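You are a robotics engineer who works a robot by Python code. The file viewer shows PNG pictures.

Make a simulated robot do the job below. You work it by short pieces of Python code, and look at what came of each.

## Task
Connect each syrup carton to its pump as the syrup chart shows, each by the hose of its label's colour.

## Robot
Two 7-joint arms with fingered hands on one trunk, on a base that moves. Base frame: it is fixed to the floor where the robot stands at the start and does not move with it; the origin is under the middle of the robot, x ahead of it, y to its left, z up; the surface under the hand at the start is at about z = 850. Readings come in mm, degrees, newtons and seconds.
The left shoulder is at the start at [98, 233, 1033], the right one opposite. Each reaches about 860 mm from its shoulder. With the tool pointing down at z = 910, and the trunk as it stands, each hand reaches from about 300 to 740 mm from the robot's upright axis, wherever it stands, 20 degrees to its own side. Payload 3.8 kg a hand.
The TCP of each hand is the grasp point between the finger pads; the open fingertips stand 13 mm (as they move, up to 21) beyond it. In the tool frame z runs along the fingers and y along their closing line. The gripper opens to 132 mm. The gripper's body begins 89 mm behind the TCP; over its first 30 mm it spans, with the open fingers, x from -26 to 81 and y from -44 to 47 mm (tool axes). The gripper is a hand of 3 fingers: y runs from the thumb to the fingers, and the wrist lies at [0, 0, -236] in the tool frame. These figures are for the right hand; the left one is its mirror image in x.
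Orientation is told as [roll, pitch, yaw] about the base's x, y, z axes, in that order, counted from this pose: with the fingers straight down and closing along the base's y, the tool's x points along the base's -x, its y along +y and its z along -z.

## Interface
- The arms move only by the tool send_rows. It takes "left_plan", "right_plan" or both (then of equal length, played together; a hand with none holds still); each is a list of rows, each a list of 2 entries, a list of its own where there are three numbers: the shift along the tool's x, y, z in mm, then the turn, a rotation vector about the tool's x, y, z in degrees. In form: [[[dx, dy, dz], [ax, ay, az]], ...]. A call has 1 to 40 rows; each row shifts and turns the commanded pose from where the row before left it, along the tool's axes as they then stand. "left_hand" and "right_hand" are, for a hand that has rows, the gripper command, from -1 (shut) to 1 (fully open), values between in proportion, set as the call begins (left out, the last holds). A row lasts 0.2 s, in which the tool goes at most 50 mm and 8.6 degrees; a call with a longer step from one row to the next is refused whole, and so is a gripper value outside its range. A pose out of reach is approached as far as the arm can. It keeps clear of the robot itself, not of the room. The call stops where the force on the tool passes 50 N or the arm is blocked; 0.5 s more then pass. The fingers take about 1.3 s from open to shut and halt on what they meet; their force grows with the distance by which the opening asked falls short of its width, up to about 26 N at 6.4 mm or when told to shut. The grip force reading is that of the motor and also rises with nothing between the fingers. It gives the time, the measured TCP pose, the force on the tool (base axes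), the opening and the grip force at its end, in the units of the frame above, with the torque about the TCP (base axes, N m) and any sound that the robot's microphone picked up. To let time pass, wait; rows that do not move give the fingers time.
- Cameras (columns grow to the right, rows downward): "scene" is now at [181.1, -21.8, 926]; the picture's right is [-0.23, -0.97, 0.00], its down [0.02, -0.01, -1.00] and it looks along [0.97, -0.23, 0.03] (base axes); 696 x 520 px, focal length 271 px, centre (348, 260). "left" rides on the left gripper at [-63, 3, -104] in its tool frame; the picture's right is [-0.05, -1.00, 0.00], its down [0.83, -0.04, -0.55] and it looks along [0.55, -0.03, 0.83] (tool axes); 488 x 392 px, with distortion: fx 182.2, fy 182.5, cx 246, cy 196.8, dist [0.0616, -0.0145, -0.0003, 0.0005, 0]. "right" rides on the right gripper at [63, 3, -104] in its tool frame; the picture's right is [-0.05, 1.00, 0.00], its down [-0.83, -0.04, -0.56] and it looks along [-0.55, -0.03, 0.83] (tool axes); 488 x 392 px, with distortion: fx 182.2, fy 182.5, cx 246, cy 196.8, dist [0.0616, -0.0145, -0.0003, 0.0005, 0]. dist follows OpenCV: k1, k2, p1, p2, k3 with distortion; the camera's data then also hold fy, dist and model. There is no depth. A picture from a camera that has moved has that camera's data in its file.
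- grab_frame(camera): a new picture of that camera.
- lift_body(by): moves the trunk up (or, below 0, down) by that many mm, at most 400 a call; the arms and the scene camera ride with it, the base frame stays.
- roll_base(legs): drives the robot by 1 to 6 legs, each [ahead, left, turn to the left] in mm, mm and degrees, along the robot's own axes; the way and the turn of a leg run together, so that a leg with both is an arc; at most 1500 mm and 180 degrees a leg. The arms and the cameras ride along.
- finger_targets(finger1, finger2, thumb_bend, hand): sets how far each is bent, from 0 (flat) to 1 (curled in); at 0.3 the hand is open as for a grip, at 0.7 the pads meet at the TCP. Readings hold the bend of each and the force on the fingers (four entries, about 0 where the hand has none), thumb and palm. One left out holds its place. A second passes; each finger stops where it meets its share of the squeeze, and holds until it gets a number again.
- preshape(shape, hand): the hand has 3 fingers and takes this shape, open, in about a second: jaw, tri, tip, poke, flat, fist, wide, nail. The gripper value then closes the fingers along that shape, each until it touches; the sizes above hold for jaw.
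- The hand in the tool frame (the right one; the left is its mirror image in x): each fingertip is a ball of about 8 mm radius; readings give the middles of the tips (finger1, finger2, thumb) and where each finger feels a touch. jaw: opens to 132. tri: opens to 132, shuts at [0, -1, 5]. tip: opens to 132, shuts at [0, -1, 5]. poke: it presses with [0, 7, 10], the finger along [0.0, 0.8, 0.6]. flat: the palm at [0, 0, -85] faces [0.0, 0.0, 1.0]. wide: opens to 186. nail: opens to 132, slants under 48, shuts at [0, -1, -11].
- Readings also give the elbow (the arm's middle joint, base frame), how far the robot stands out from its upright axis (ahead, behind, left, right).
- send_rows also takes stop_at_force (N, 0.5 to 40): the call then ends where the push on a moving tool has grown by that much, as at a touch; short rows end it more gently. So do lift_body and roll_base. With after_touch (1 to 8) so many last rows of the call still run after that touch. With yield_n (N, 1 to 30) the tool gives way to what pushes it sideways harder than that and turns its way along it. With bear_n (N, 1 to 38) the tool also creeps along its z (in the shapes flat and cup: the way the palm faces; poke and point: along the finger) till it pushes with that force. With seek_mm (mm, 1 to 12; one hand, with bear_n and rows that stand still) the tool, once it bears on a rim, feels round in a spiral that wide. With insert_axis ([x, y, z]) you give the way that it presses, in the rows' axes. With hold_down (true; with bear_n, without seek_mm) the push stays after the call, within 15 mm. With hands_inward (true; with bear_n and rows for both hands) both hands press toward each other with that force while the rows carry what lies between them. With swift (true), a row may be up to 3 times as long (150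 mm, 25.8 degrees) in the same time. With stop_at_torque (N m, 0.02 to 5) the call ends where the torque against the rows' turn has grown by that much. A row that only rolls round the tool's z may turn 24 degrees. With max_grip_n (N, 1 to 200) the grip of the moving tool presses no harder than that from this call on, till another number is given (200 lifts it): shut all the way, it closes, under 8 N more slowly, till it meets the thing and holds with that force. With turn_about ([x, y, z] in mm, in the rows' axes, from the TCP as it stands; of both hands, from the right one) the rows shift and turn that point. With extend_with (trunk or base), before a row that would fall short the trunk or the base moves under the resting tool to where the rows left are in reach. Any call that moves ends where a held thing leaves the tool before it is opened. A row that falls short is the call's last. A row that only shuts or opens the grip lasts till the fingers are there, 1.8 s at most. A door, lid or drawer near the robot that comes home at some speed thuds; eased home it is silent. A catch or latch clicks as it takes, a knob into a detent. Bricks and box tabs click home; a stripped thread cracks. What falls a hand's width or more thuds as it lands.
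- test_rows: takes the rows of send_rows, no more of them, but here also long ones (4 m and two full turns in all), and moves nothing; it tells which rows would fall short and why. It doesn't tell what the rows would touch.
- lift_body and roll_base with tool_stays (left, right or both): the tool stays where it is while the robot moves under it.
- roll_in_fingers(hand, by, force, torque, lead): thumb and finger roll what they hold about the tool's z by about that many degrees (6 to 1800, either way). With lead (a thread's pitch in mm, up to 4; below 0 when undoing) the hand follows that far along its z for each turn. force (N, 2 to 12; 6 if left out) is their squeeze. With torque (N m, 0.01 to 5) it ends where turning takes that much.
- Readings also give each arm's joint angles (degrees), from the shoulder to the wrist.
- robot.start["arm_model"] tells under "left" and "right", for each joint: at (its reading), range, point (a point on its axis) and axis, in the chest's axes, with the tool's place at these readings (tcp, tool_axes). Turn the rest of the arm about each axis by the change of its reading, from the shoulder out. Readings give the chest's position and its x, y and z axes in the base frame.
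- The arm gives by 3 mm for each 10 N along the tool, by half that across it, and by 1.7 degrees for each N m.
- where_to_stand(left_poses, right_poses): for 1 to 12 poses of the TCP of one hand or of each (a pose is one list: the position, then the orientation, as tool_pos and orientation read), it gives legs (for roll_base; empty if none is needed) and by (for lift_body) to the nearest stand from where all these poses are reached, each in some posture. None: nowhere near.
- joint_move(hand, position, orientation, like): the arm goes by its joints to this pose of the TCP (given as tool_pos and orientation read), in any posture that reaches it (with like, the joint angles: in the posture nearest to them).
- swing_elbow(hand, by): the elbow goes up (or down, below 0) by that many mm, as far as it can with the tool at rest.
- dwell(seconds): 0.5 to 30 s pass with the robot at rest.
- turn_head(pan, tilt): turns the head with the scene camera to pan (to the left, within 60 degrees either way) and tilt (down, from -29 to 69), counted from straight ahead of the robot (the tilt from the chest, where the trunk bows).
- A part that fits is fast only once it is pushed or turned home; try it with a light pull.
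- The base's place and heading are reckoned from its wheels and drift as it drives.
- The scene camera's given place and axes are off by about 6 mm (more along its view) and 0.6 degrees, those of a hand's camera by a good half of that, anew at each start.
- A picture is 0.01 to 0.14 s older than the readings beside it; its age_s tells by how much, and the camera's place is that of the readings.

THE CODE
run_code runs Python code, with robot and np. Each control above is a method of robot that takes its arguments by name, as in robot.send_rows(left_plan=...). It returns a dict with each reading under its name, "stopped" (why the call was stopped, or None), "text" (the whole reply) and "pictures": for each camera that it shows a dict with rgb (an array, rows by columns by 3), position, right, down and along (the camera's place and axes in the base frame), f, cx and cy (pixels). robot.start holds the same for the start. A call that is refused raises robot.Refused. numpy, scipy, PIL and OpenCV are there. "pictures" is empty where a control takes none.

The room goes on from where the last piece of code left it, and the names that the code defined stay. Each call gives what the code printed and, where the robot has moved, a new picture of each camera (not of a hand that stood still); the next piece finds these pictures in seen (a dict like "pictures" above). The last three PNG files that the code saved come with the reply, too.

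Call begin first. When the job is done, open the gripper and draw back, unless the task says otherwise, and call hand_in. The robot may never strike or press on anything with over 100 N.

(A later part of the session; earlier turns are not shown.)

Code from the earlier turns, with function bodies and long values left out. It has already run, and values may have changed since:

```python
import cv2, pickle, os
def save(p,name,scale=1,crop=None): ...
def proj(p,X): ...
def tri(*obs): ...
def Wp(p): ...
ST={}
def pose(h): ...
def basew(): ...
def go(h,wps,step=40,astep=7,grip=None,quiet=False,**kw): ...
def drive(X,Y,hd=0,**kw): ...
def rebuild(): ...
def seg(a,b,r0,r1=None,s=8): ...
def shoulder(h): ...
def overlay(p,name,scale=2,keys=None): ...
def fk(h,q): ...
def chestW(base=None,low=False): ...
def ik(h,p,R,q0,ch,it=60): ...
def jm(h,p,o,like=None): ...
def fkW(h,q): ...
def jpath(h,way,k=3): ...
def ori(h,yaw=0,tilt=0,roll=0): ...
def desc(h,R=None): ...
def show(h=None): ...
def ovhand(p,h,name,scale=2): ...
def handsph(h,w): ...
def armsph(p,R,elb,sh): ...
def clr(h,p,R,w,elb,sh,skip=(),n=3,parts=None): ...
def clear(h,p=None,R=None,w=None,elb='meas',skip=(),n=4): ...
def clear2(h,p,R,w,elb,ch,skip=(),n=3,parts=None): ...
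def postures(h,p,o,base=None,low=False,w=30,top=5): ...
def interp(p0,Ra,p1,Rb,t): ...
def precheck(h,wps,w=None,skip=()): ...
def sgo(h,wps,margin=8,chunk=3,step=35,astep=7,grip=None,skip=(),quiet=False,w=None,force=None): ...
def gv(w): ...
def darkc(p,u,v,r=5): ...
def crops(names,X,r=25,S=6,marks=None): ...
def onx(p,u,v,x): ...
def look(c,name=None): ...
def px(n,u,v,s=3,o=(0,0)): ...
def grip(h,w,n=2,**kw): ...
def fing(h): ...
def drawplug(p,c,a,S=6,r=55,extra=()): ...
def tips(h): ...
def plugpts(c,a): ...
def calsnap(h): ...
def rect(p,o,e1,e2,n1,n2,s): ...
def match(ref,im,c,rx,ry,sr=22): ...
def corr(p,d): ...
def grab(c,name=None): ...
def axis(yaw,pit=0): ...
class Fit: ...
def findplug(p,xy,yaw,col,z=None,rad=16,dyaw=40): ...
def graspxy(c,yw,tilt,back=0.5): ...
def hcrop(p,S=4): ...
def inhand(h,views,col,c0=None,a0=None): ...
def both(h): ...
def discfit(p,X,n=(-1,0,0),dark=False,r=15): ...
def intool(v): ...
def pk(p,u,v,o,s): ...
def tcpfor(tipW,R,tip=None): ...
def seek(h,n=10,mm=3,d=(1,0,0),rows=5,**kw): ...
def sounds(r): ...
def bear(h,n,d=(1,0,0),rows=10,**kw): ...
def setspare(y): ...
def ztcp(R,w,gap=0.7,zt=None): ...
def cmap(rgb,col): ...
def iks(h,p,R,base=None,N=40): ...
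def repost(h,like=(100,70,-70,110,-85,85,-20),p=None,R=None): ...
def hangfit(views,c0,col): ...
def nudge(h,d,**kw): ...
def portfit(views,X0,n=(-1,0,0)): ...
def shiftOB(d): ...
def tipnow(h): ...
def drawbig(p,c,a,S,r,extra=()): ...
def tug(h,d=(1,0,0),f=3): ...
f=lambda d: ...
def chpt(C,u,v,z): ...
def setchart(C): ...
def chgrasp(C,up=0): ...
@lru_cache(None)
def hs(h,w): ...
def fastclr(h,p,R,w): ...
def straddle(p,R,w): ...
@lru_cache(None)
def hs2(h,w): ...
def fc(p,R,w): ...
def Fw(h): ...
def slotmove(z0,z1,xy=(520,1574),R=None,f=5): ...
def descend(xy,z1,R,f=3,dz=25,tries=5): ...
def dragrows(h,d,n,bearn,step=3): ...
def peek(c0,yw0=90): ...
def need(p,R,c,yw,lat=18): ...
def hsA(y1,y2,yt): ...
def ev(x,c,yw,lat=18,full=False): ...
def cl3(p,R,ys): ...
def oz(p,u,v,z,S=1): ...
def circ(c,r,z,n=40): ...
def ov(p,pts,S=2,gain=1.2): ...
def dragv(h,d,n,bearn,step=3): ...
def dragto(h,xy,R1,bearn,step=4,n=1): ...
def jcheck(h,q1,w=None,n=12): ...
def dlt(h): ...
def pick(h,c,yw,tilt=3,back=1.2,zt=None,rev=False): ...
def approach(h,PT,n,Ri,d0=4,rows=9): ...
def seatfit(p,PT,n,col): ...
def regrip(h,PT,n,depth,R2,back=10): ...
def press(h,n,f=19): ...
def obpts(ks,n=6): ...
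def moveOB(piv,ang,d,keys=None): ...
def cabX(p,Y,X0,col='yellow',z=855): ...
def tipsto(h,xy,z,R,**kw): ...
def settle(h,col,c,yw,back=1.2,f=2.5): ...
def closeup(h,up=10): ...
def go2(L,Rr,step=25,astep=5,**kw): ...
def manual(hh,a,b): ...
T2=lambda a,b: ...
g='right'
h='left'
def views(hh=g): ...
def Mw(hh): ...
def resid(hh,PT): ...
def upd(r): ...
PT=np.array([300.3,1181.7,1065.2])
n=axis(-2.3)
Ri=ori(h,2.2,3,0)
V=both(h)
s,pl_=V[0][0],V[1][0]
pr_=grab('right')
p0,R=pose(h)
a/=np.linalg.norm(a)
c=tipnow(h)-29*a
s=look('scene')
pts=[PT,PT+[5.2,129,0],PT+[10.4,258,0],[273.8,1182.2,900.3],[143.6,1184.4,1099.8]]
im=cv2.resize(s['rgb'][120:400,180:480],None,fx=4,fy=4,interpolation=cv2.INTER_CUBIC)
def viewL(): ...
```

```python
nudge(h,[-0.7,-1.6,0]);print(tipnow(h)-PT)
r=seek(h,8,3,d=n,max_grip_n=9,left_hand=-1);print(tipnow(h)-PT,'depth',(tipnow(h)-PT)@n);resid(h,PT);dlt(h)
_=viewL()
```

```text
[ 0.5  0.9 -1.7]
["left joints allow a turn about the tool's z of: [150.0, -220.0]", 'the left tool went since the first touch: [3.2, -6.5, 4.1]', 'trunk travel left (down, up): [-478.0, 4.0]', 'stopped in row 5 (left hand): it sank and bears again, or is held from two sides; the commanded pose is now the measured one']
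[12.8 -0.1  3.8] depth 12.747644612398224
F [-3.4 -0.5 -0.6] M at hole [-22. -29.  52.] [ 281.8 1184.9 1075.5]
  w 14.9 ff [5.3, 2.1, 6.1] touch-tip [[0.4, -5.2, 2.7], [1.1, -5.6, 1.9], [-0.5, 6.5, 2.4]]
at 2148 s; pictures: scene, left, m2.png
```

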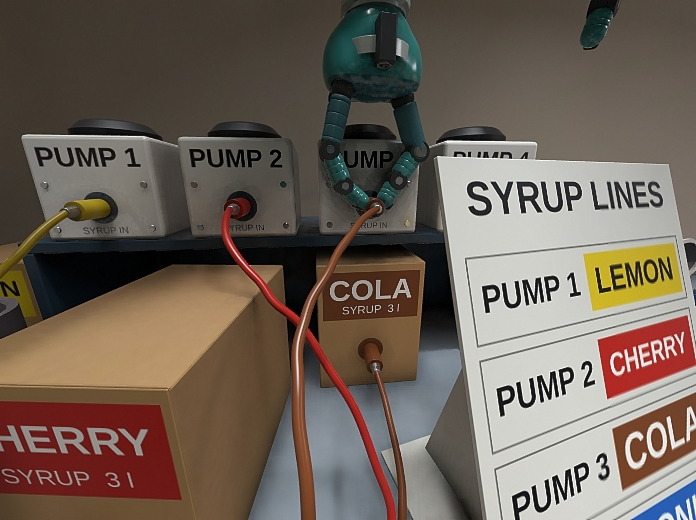

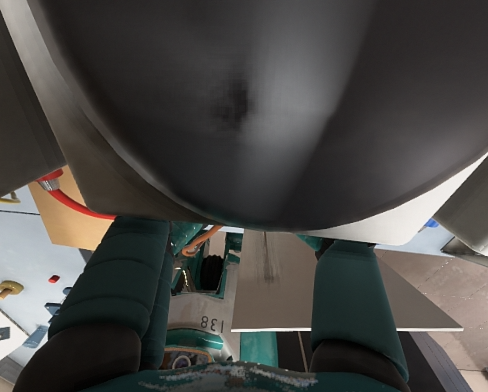

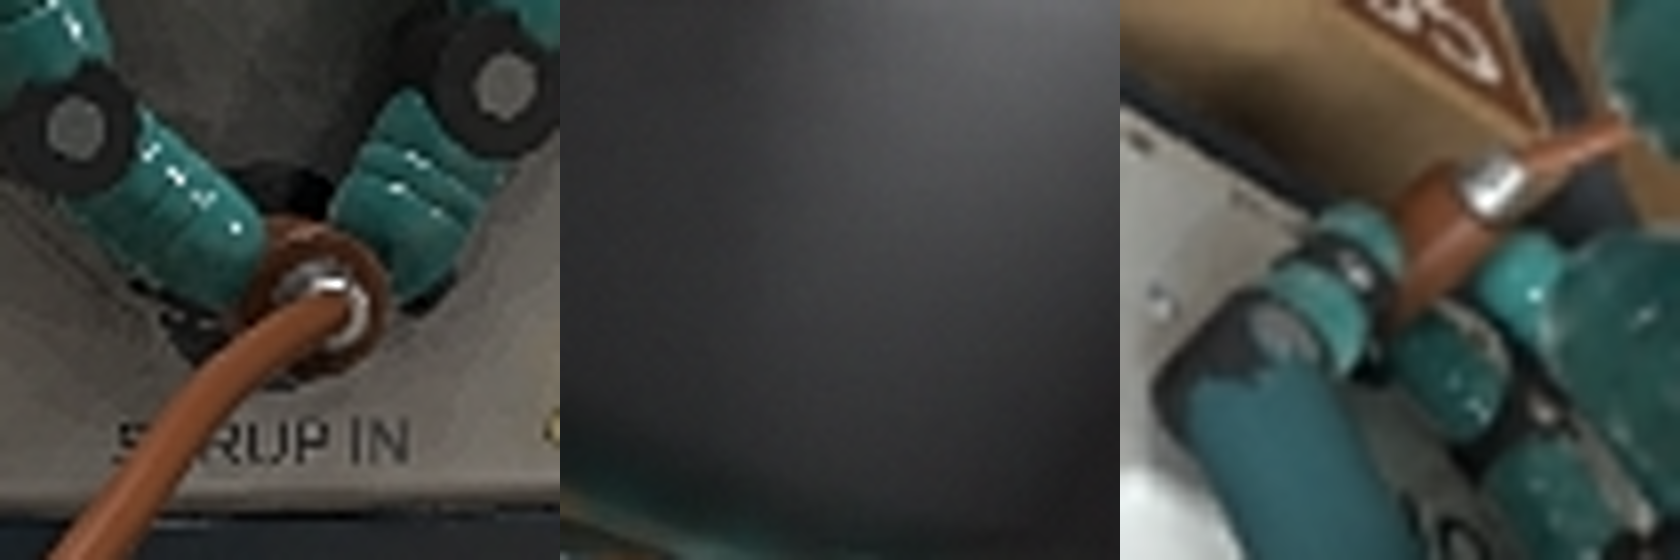

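```python
s,pl_,pr_=_
u,v=proj(s,PT-12*n)[0].round().astype(int);u2,v2=proj(pr_,PT-15*n)[0].round().astype(int)
ims=[]
for d in (2,6,10):
    c=PT+(d-29)*n
    ims.append(np.vstack([drawplug(s,c,n,10,22),drawplug(pr_,c,n,11,20)]))
save(np.hstack(ims),'m1.png')
X,e=tri(pk(s,325,305,(u-35,v-35),8),pk(pr_,1512-1120,168,(u2-28,v2-28),10));print(X,e,X-PT,'depth',54+(X-PT)@n)
print(tips(h))
```

```text
[ 258.7 1183.3 1063.8] [1.9, 1.9] [-41.6   1.6  -1.4] depth 12.412013039902952
[[ 294.1 1194.1 1070.6]
 [ 270.1 1195.5 1071.6]
 [ 282.6 1167.3 1072.5]]
at 2148 s; pictures: m1.png
```

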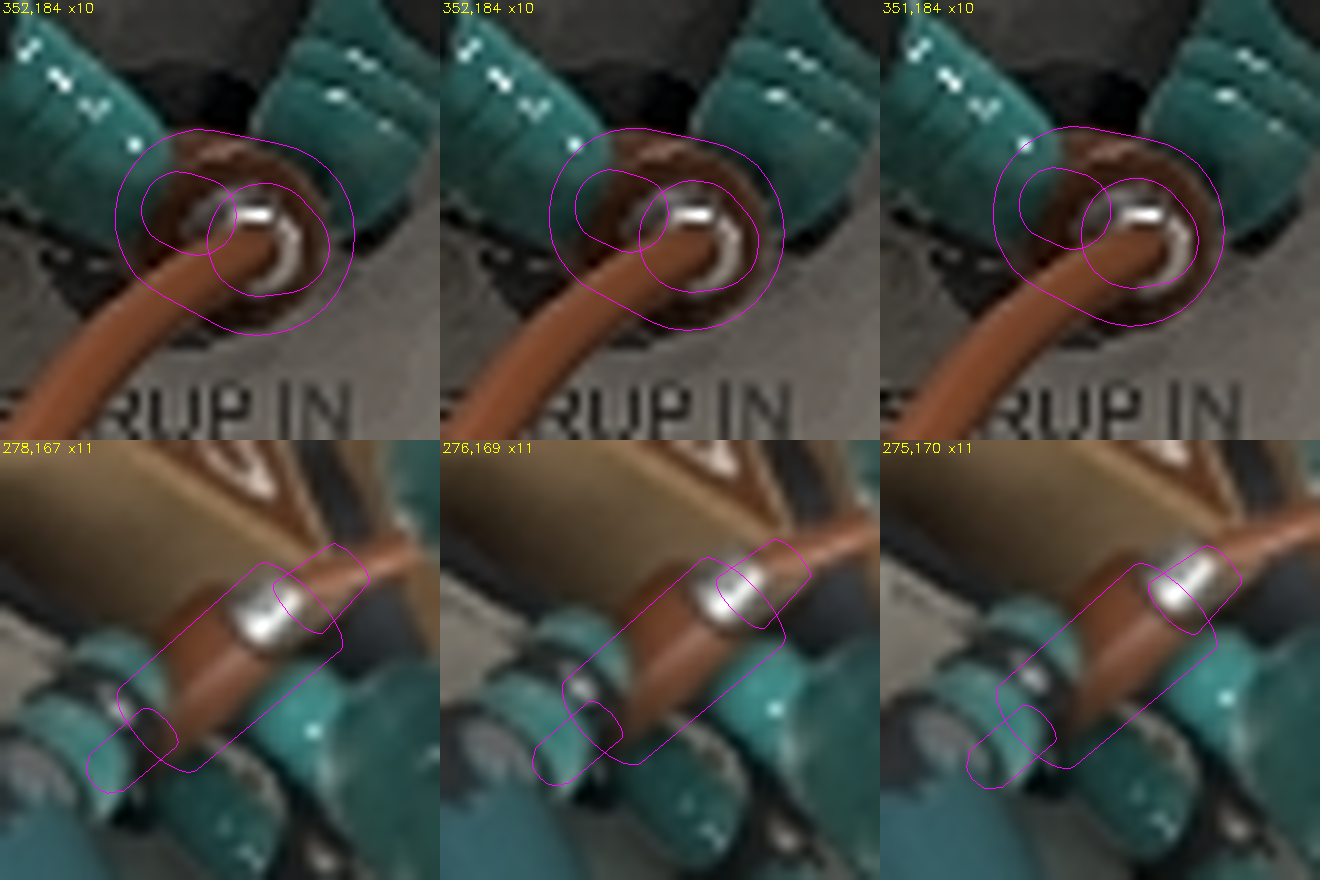

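```python
r=grip(h,30,n=4);dlt(h);print(pose(h)[0],Fw(h))
_=viewL()
```

```text
w 29.2 ff [1.2, 0.1, 0.0] touch-tip [[-8.5, 19.0, -60.7], None, None]
[ 282.  1185.4 1074.3] [-2.  -1.   0.3]
at 2150 s; pictures: scene, left, m2.png
```

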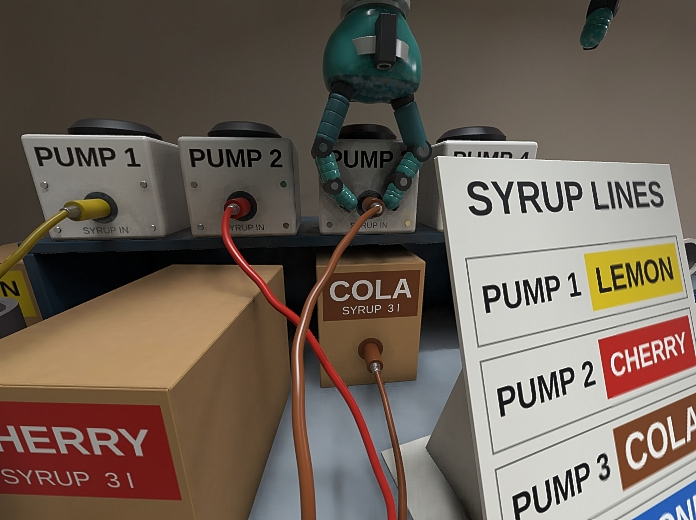

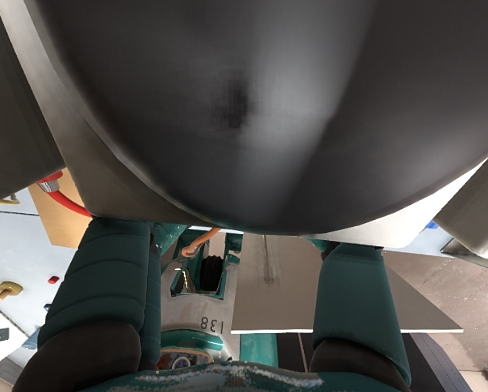

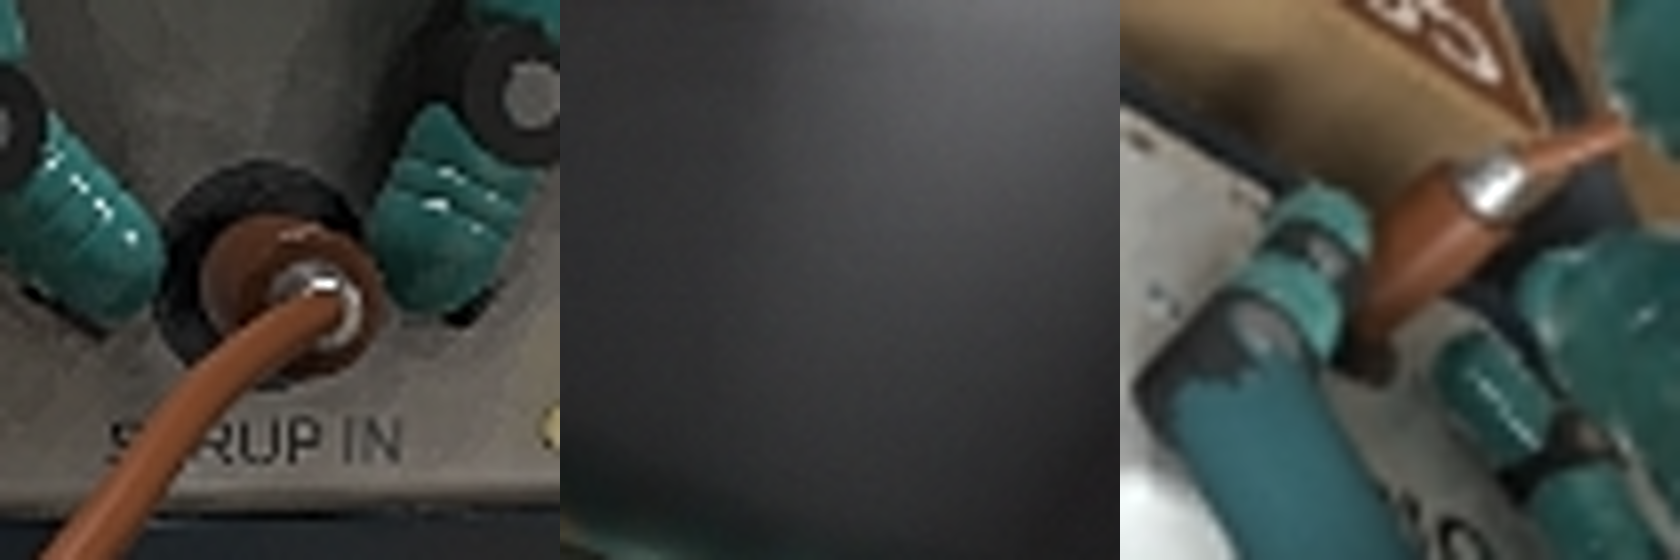

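```python
R2=ori(h,0.5,6,0)
regrip(h,PT+[0,0.3,-0.8],n,7.5,R2,back=8)
_=viewL();print(Fw(h));dlt(h)
```

```text
[ 270.3 1183.2 1069. ] [(7, 'fing', 'pump3'), (28, 'fing', 'shelf'), (29, 'cam', 'pump3'), (31, 'body', 'pump3')]
err [-0.4 -0.9 -0.6]
[[ 282.3 1206.  1065.2]
 [ 259.3 1205.5 1062.2]
 [ 270.5 1158.7 1064.7]]
[ 0.5 -0.6  1. ]
  w 29.1 ff [0.0, 0.1, 0.0] touch-tip [None, None, None]
at 2153 s; pictures: scene, left, m2.png
```

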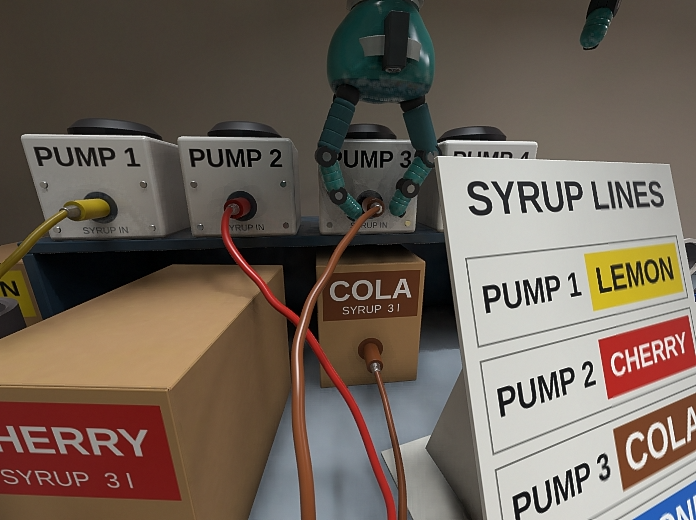

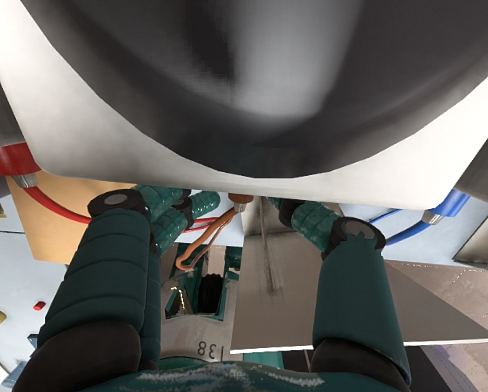

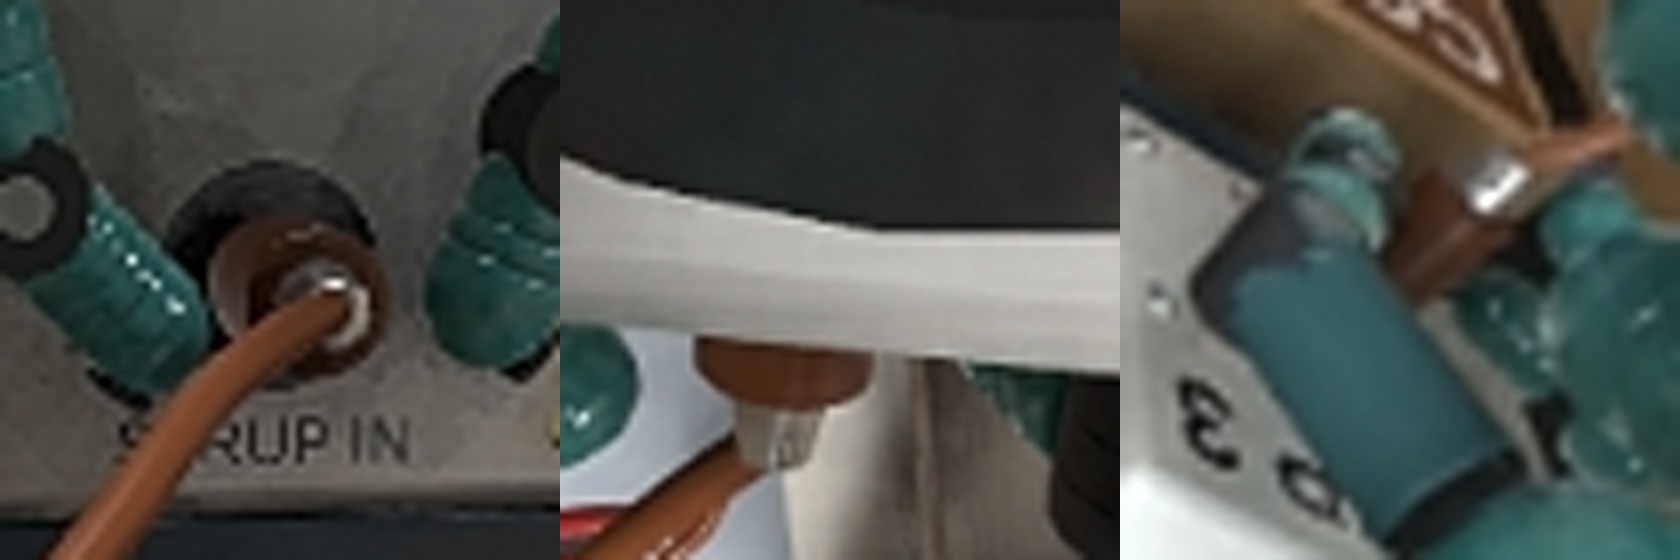

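```python
nudge(h,[-2.2,1.5,1.0]);print(pose(h)[0])
sn=press(h,n,f=17);print('snap',sn);resid(h,PT)
_=viewL()
```

```text
[ 268.1 1183.9 1068.7]
  w 10.4 ff [8.4, 7.0, 17.0] touch-tip [[1.3, -6.0, -0.7], [-1.4, -4.3, -0.8], [1.0, 5.9, -0.2]]
[ 268.  1183.6 1068.6] [-0.  -0.7 -0.8]
   !! 2158.4 heard: snap
['heard: snap']
[ 7.2 -1.   1. ] [-16.4   2.    0.2] None
  w 10.5 ff [9.2, 9.8, 17.2] touch-tip [[0.4, -5.2, 0.2], [-2.1, -5.7, -1.8], [0.7, 6.3, -0.4]]
snap True
F [-16.4   2.6   0.5] M at hole [ 22.   5. -87.] [ 275.2 1182.6 1069.6]
at 2159 s; pictures: scene, left, m2.png
```

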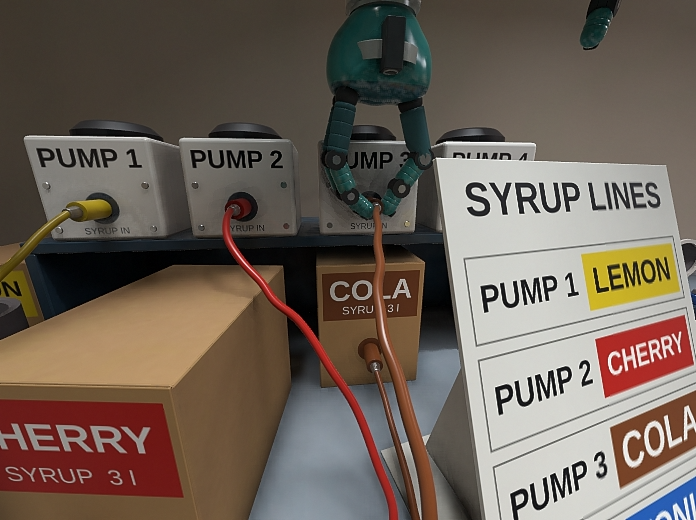

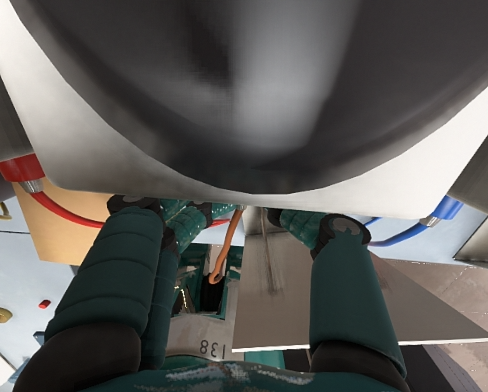

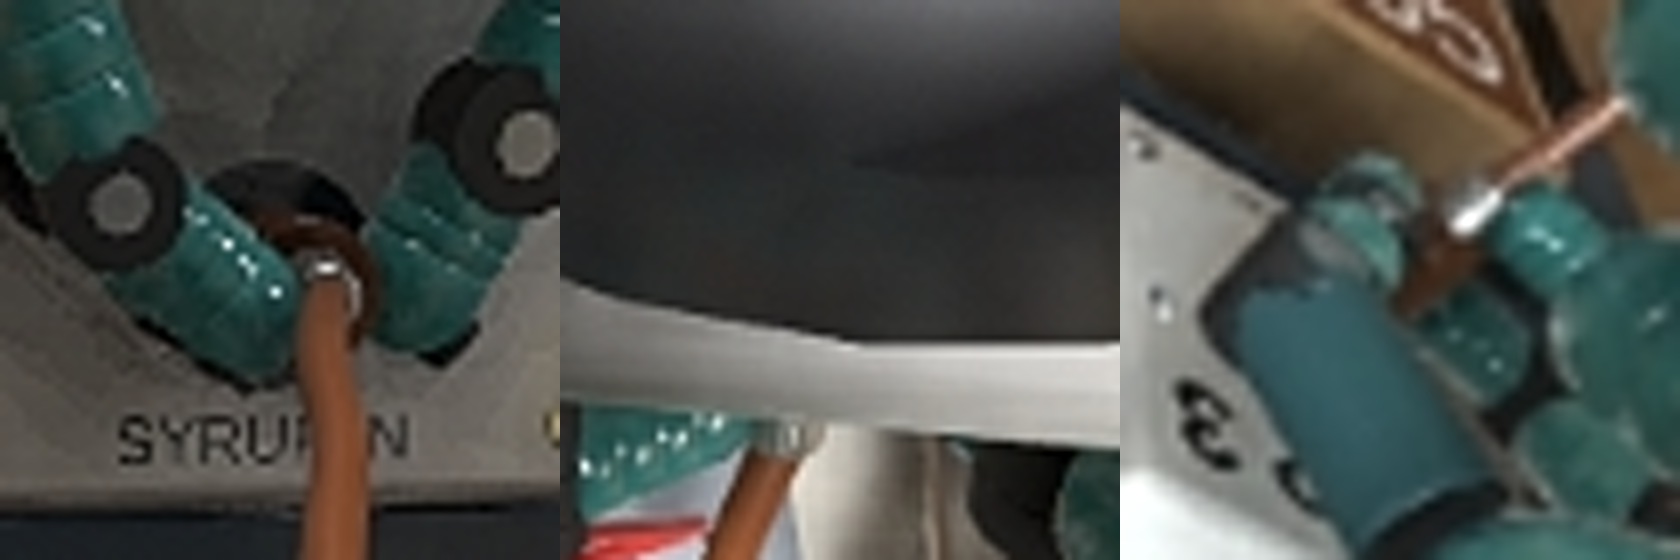

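```python
tug(h,n);r=grip(h,40,n=4);dlt(h)
p0,R=pose(h)
r=go(h,[(p0+[-10,0,25],ori(h,0.5,8,0))],step=4,astep=1.5,stop_at_force=4,quiet=True);print(r['stopped'])
ok=sgo(h,[((240,1195,1150),ori(h,3,15,0)),((190,1290,1230),ori(h,10,25,0))],step=20,astep=4,chunk=4)
upd(robot.turn_head(pan=-12,tilt=22));s=look('scene');pr_=grab('right');pl_=grab('left');save(s,'m1.png',2);save(pr_,'m2.png',2);save(pl_,'m3.png',2)
```

```text
tug (N, mm): [(-12.1, -0.2), (-8.5, -0.4), (-5.6, -3.0), (-2.0, -3.1), (-0.9, -3.3), (-0.1, -3.4), (2.8, -3.5), (4.8, -1.9)]
  w 39.9 ff [0.1, 0.1, 0.0] touch-tip [None, None, None]
None
left pos [ 190.5 1290.  1228.8] yaw/tilt/roll [10.1 25.5  0. ] F [-1.1  1.6  0.3] w 39.9 gf 0.1 elb [  34. 1565. 1442.] q [141.  49. -87. 107. -69.  88.   5.]
    clear [(137, 'fing', 'pump2'), (137, 'fing', 'pump3'), (150, 'fing', 'chart')]
at 2174 s; pictures: scene, left, m1.png, m2.png, m3.png
```

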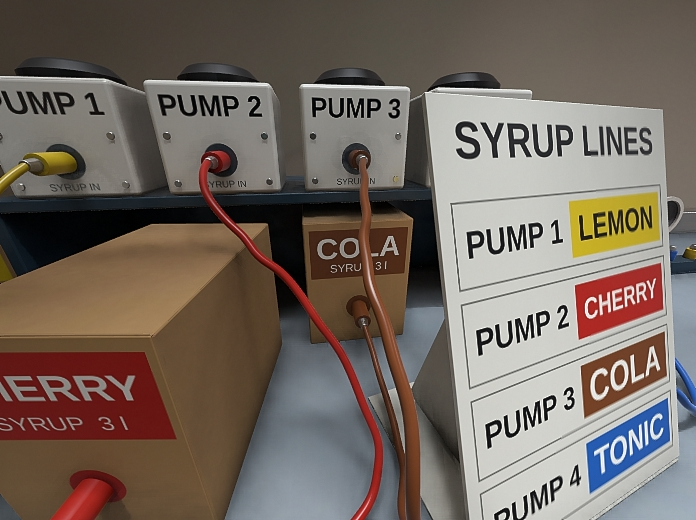

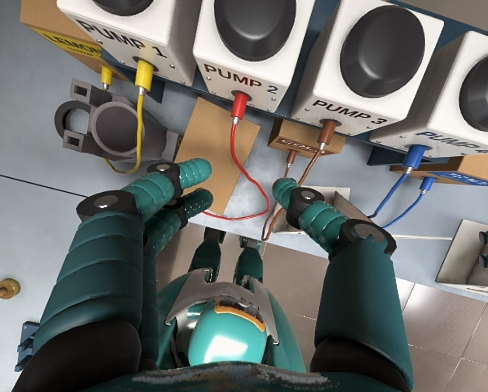

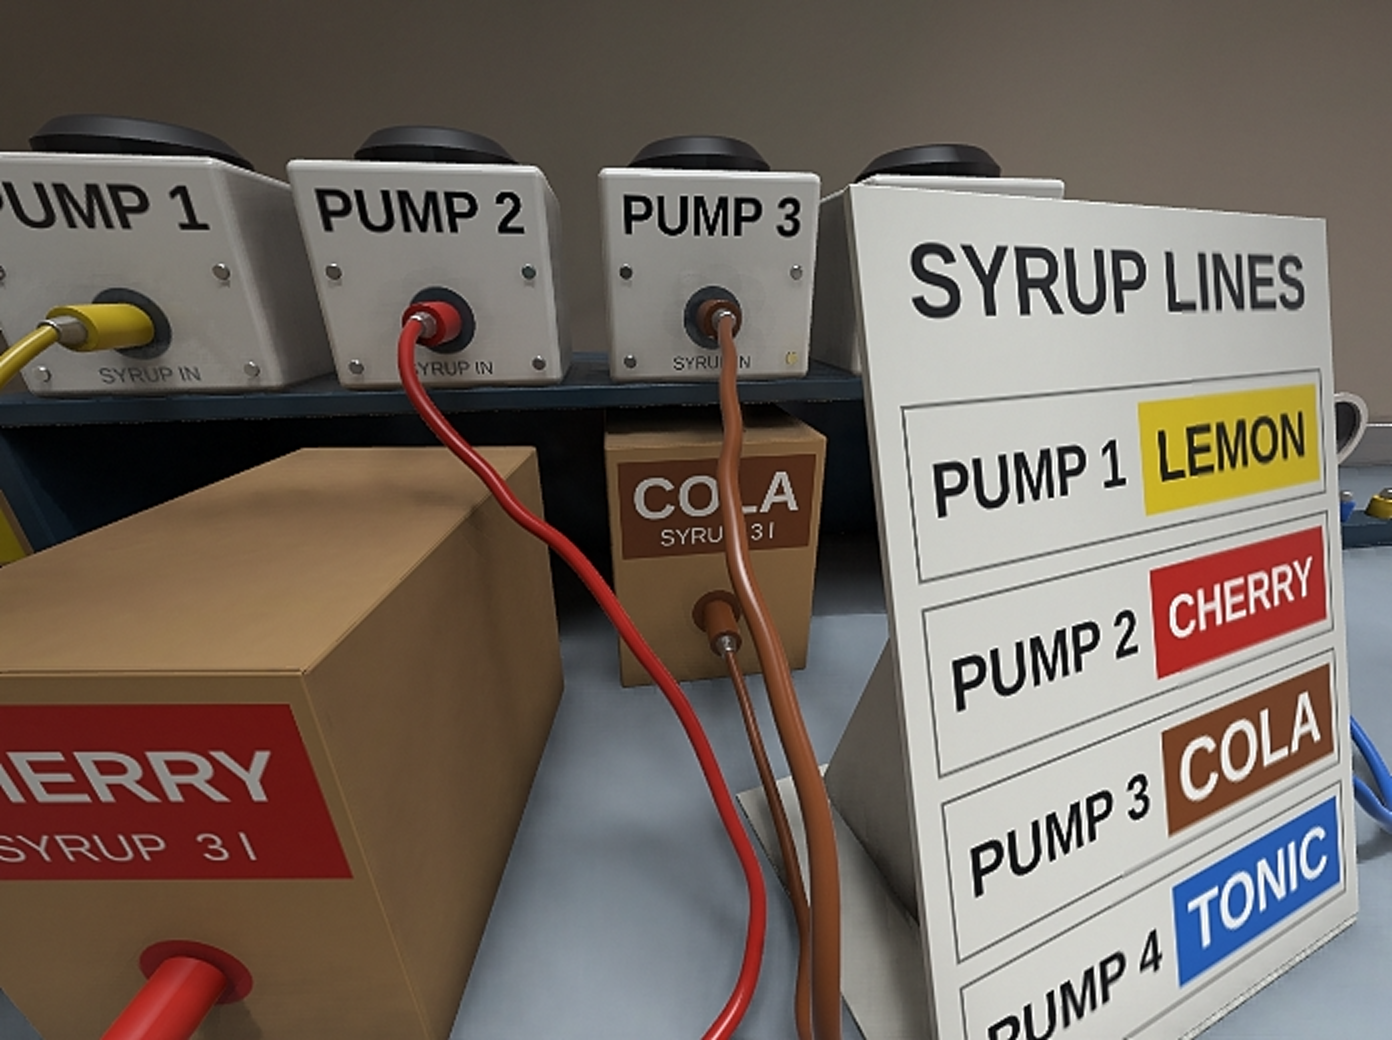

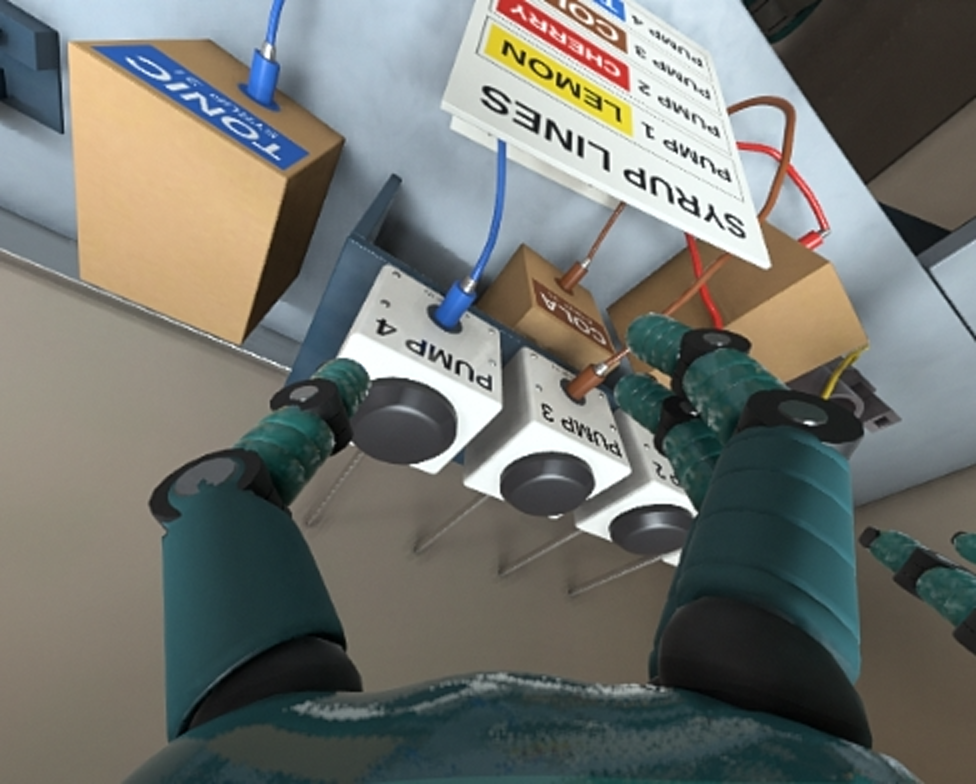

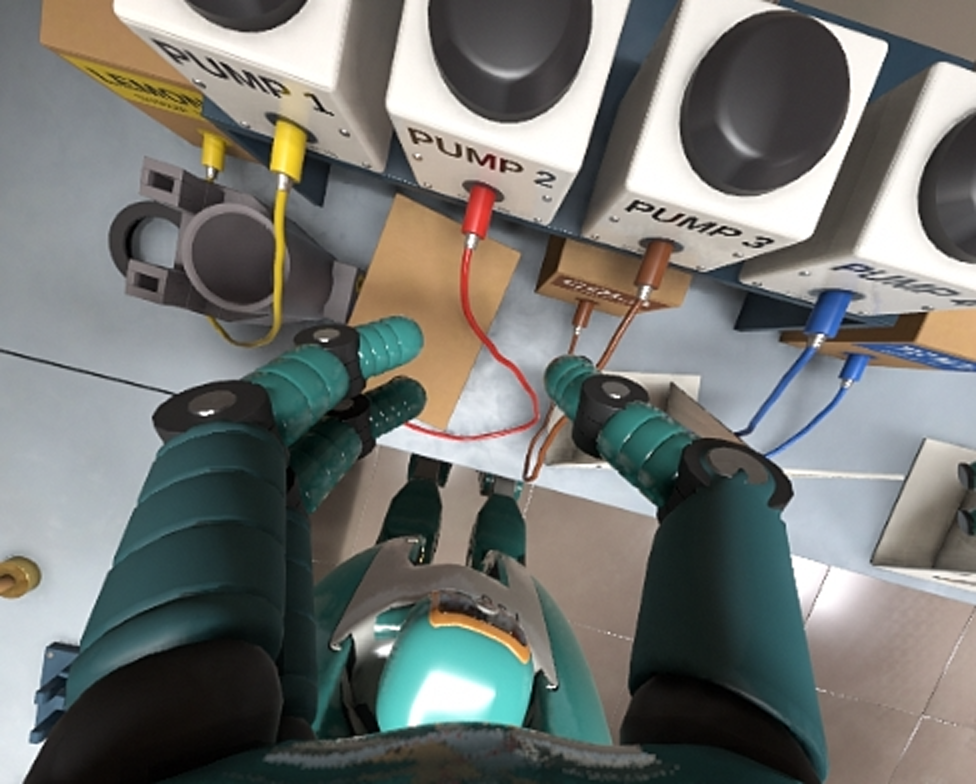

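```python
grip(h,132,n=6,max_grip_n=200);grip(g,132,n=6)
L=((150,1440,1300),ori(h,10,42,0));Rg=((150,1050,1300),ori(g,180,-42,0))
print(precheck(h,[L]),precheck(g,[Rg]))
ok=go2(L,Rg,step=20,astep=5)
r=drive(-400,1230,0)
upd(robot.dwell(seconds=5))
upd(robot.turn_head(pan=0,tilt=15));s=look('scene');pr_=grab('right');pl_=grab('left')
save(s,'m1.png',2.4,(0,130,696,480));save(pl_,'m2.png',3,(0,0,488,260));show()
```

```text
([((141, 'fing', 'pump3'), [150.0, 78.0, -84.0, 128.0, -75.0, 95.0, -1.0])], 0) ([((109, 'fing', 'pump4'), [132.0, 89.0, -64.0, 130.0, 105.0, -96.0, -17.0])], 0)
go2 None [2.1 1.1] span 392 []
base [-403.1 1232.    -0.1] None
left pos [ -53.1 1407.6 1301.4] yaw/tilt/roll [10.1 41.8  0.1] F [0.2 0.6 0.4] w 130.3 gf 0.1 elb [-261. 1670. 1432.] q [149.  78. -83. 128. -74.  95.  -1.]
    clear [(301, 'fing', 'chart'), (328, 'fing', 'cherry'), (379, 'fing', 'pump2')]
right pos [ -55.  1016.5 1298.9] yaw/tilt/roll [-180.   -41.9    0.1] F [ 0.2 -0.2  0. ] w 131.7 gf 0.2 elb [-267.  741. 1375.] q [130.  89. -62. 130. 105. -96. -16.]
    clear [(279, 'fing', 'chart'), (379, 'fing', 'pump4'), (381, 'fing', 'pump3')]
at 2190 s; pictures: scene, right, left, m1.png, m2.png
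```

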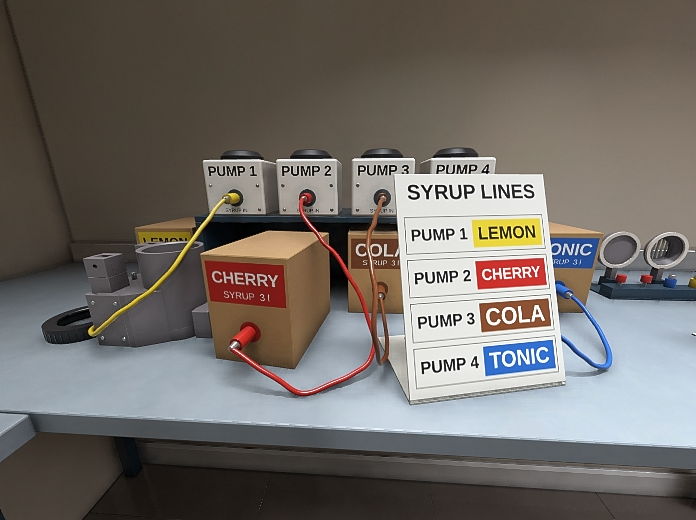

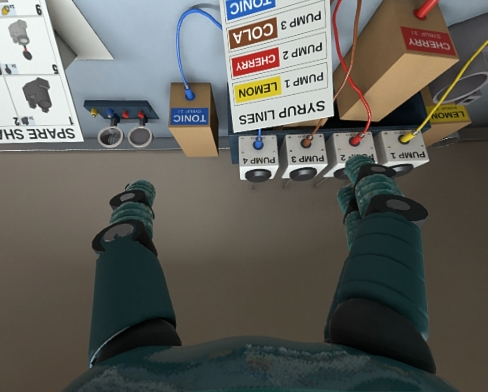

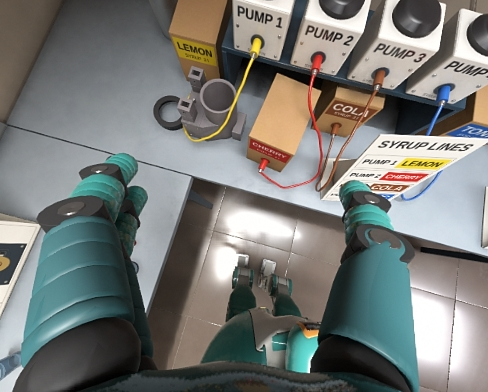

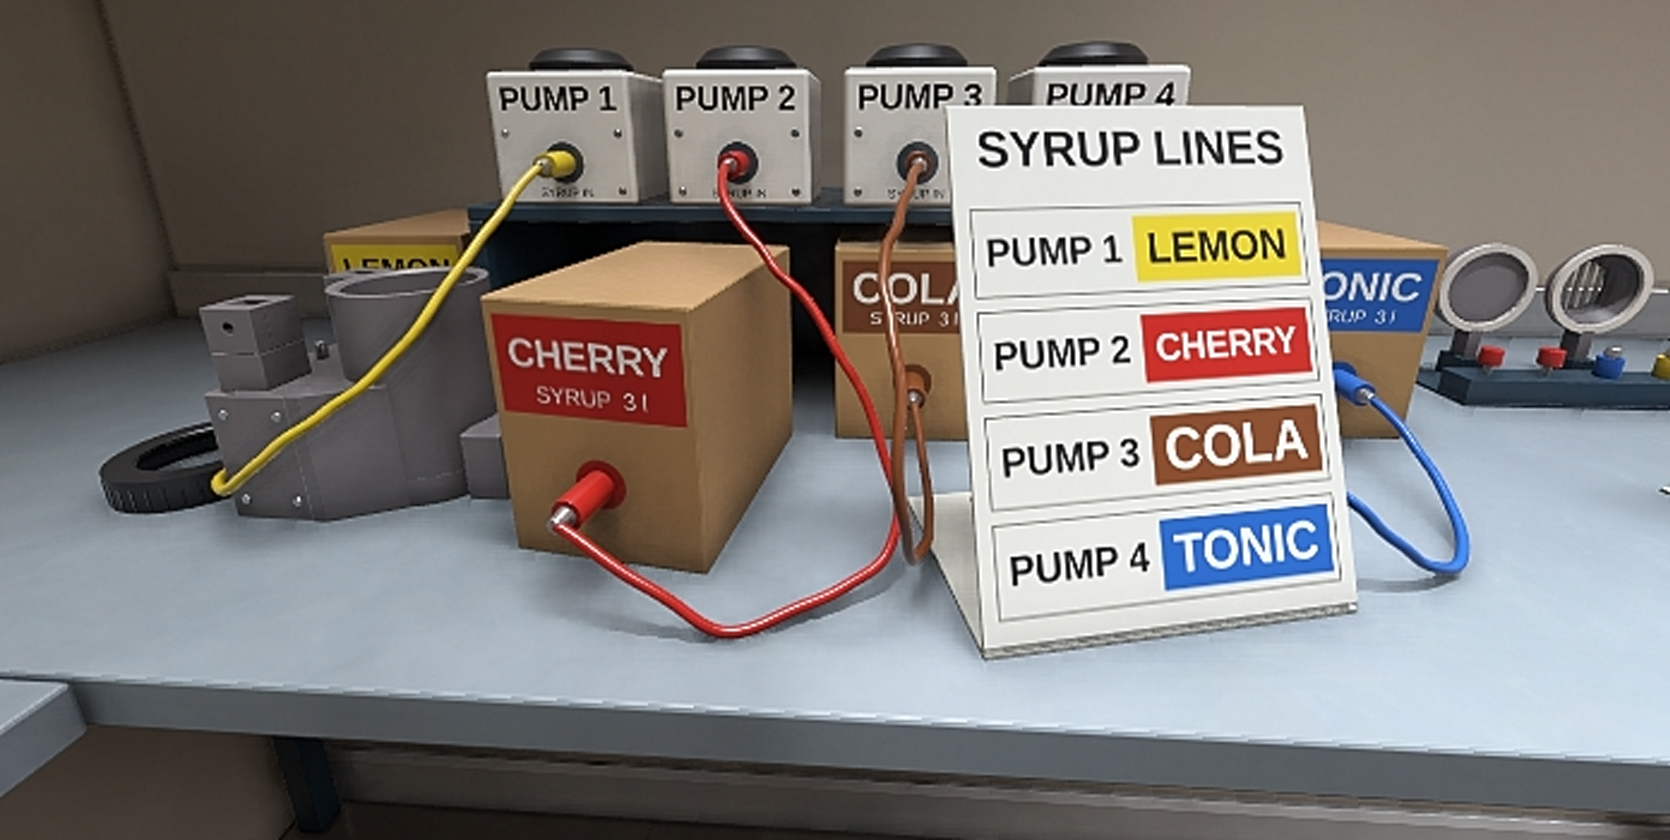

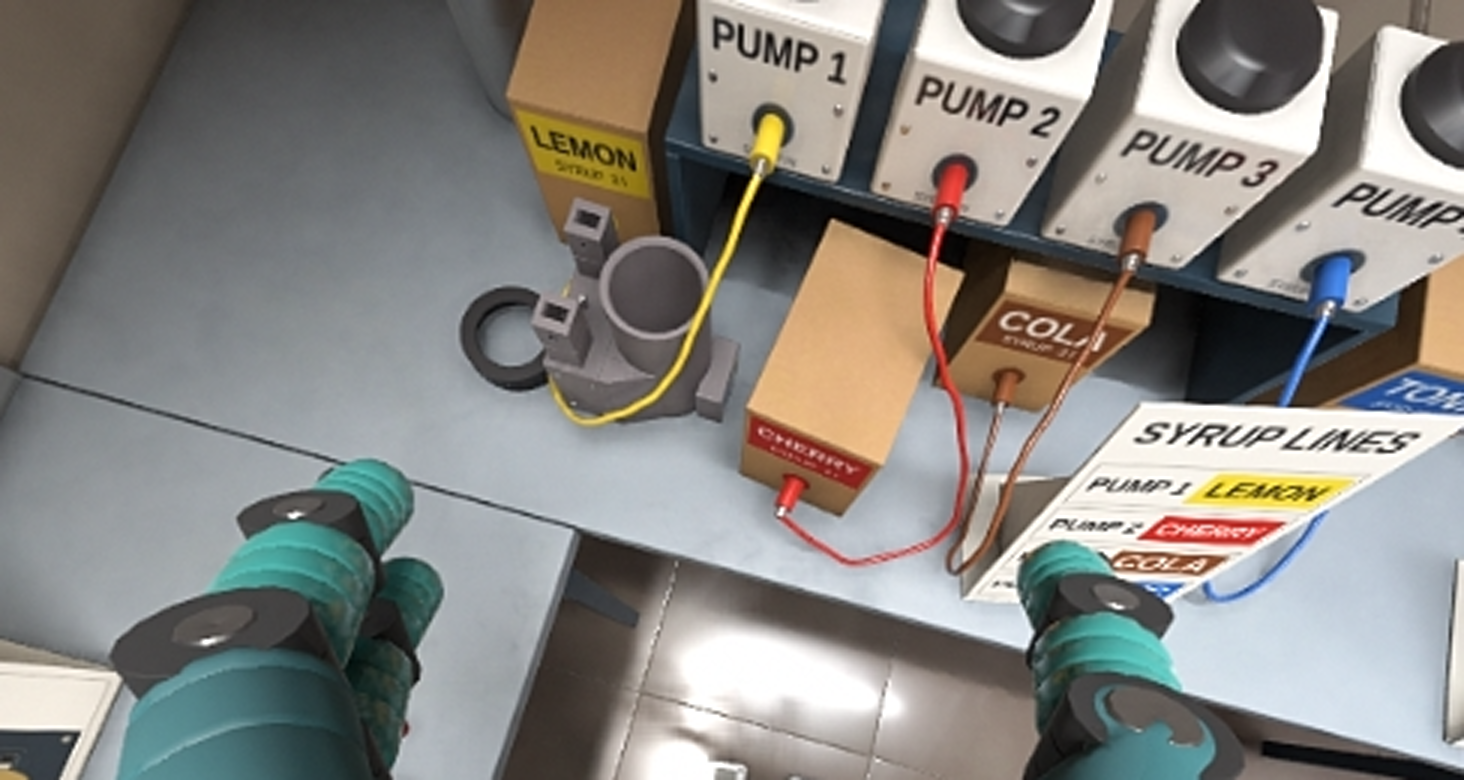

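Request:
hand_in()

```text
Handed in.
```

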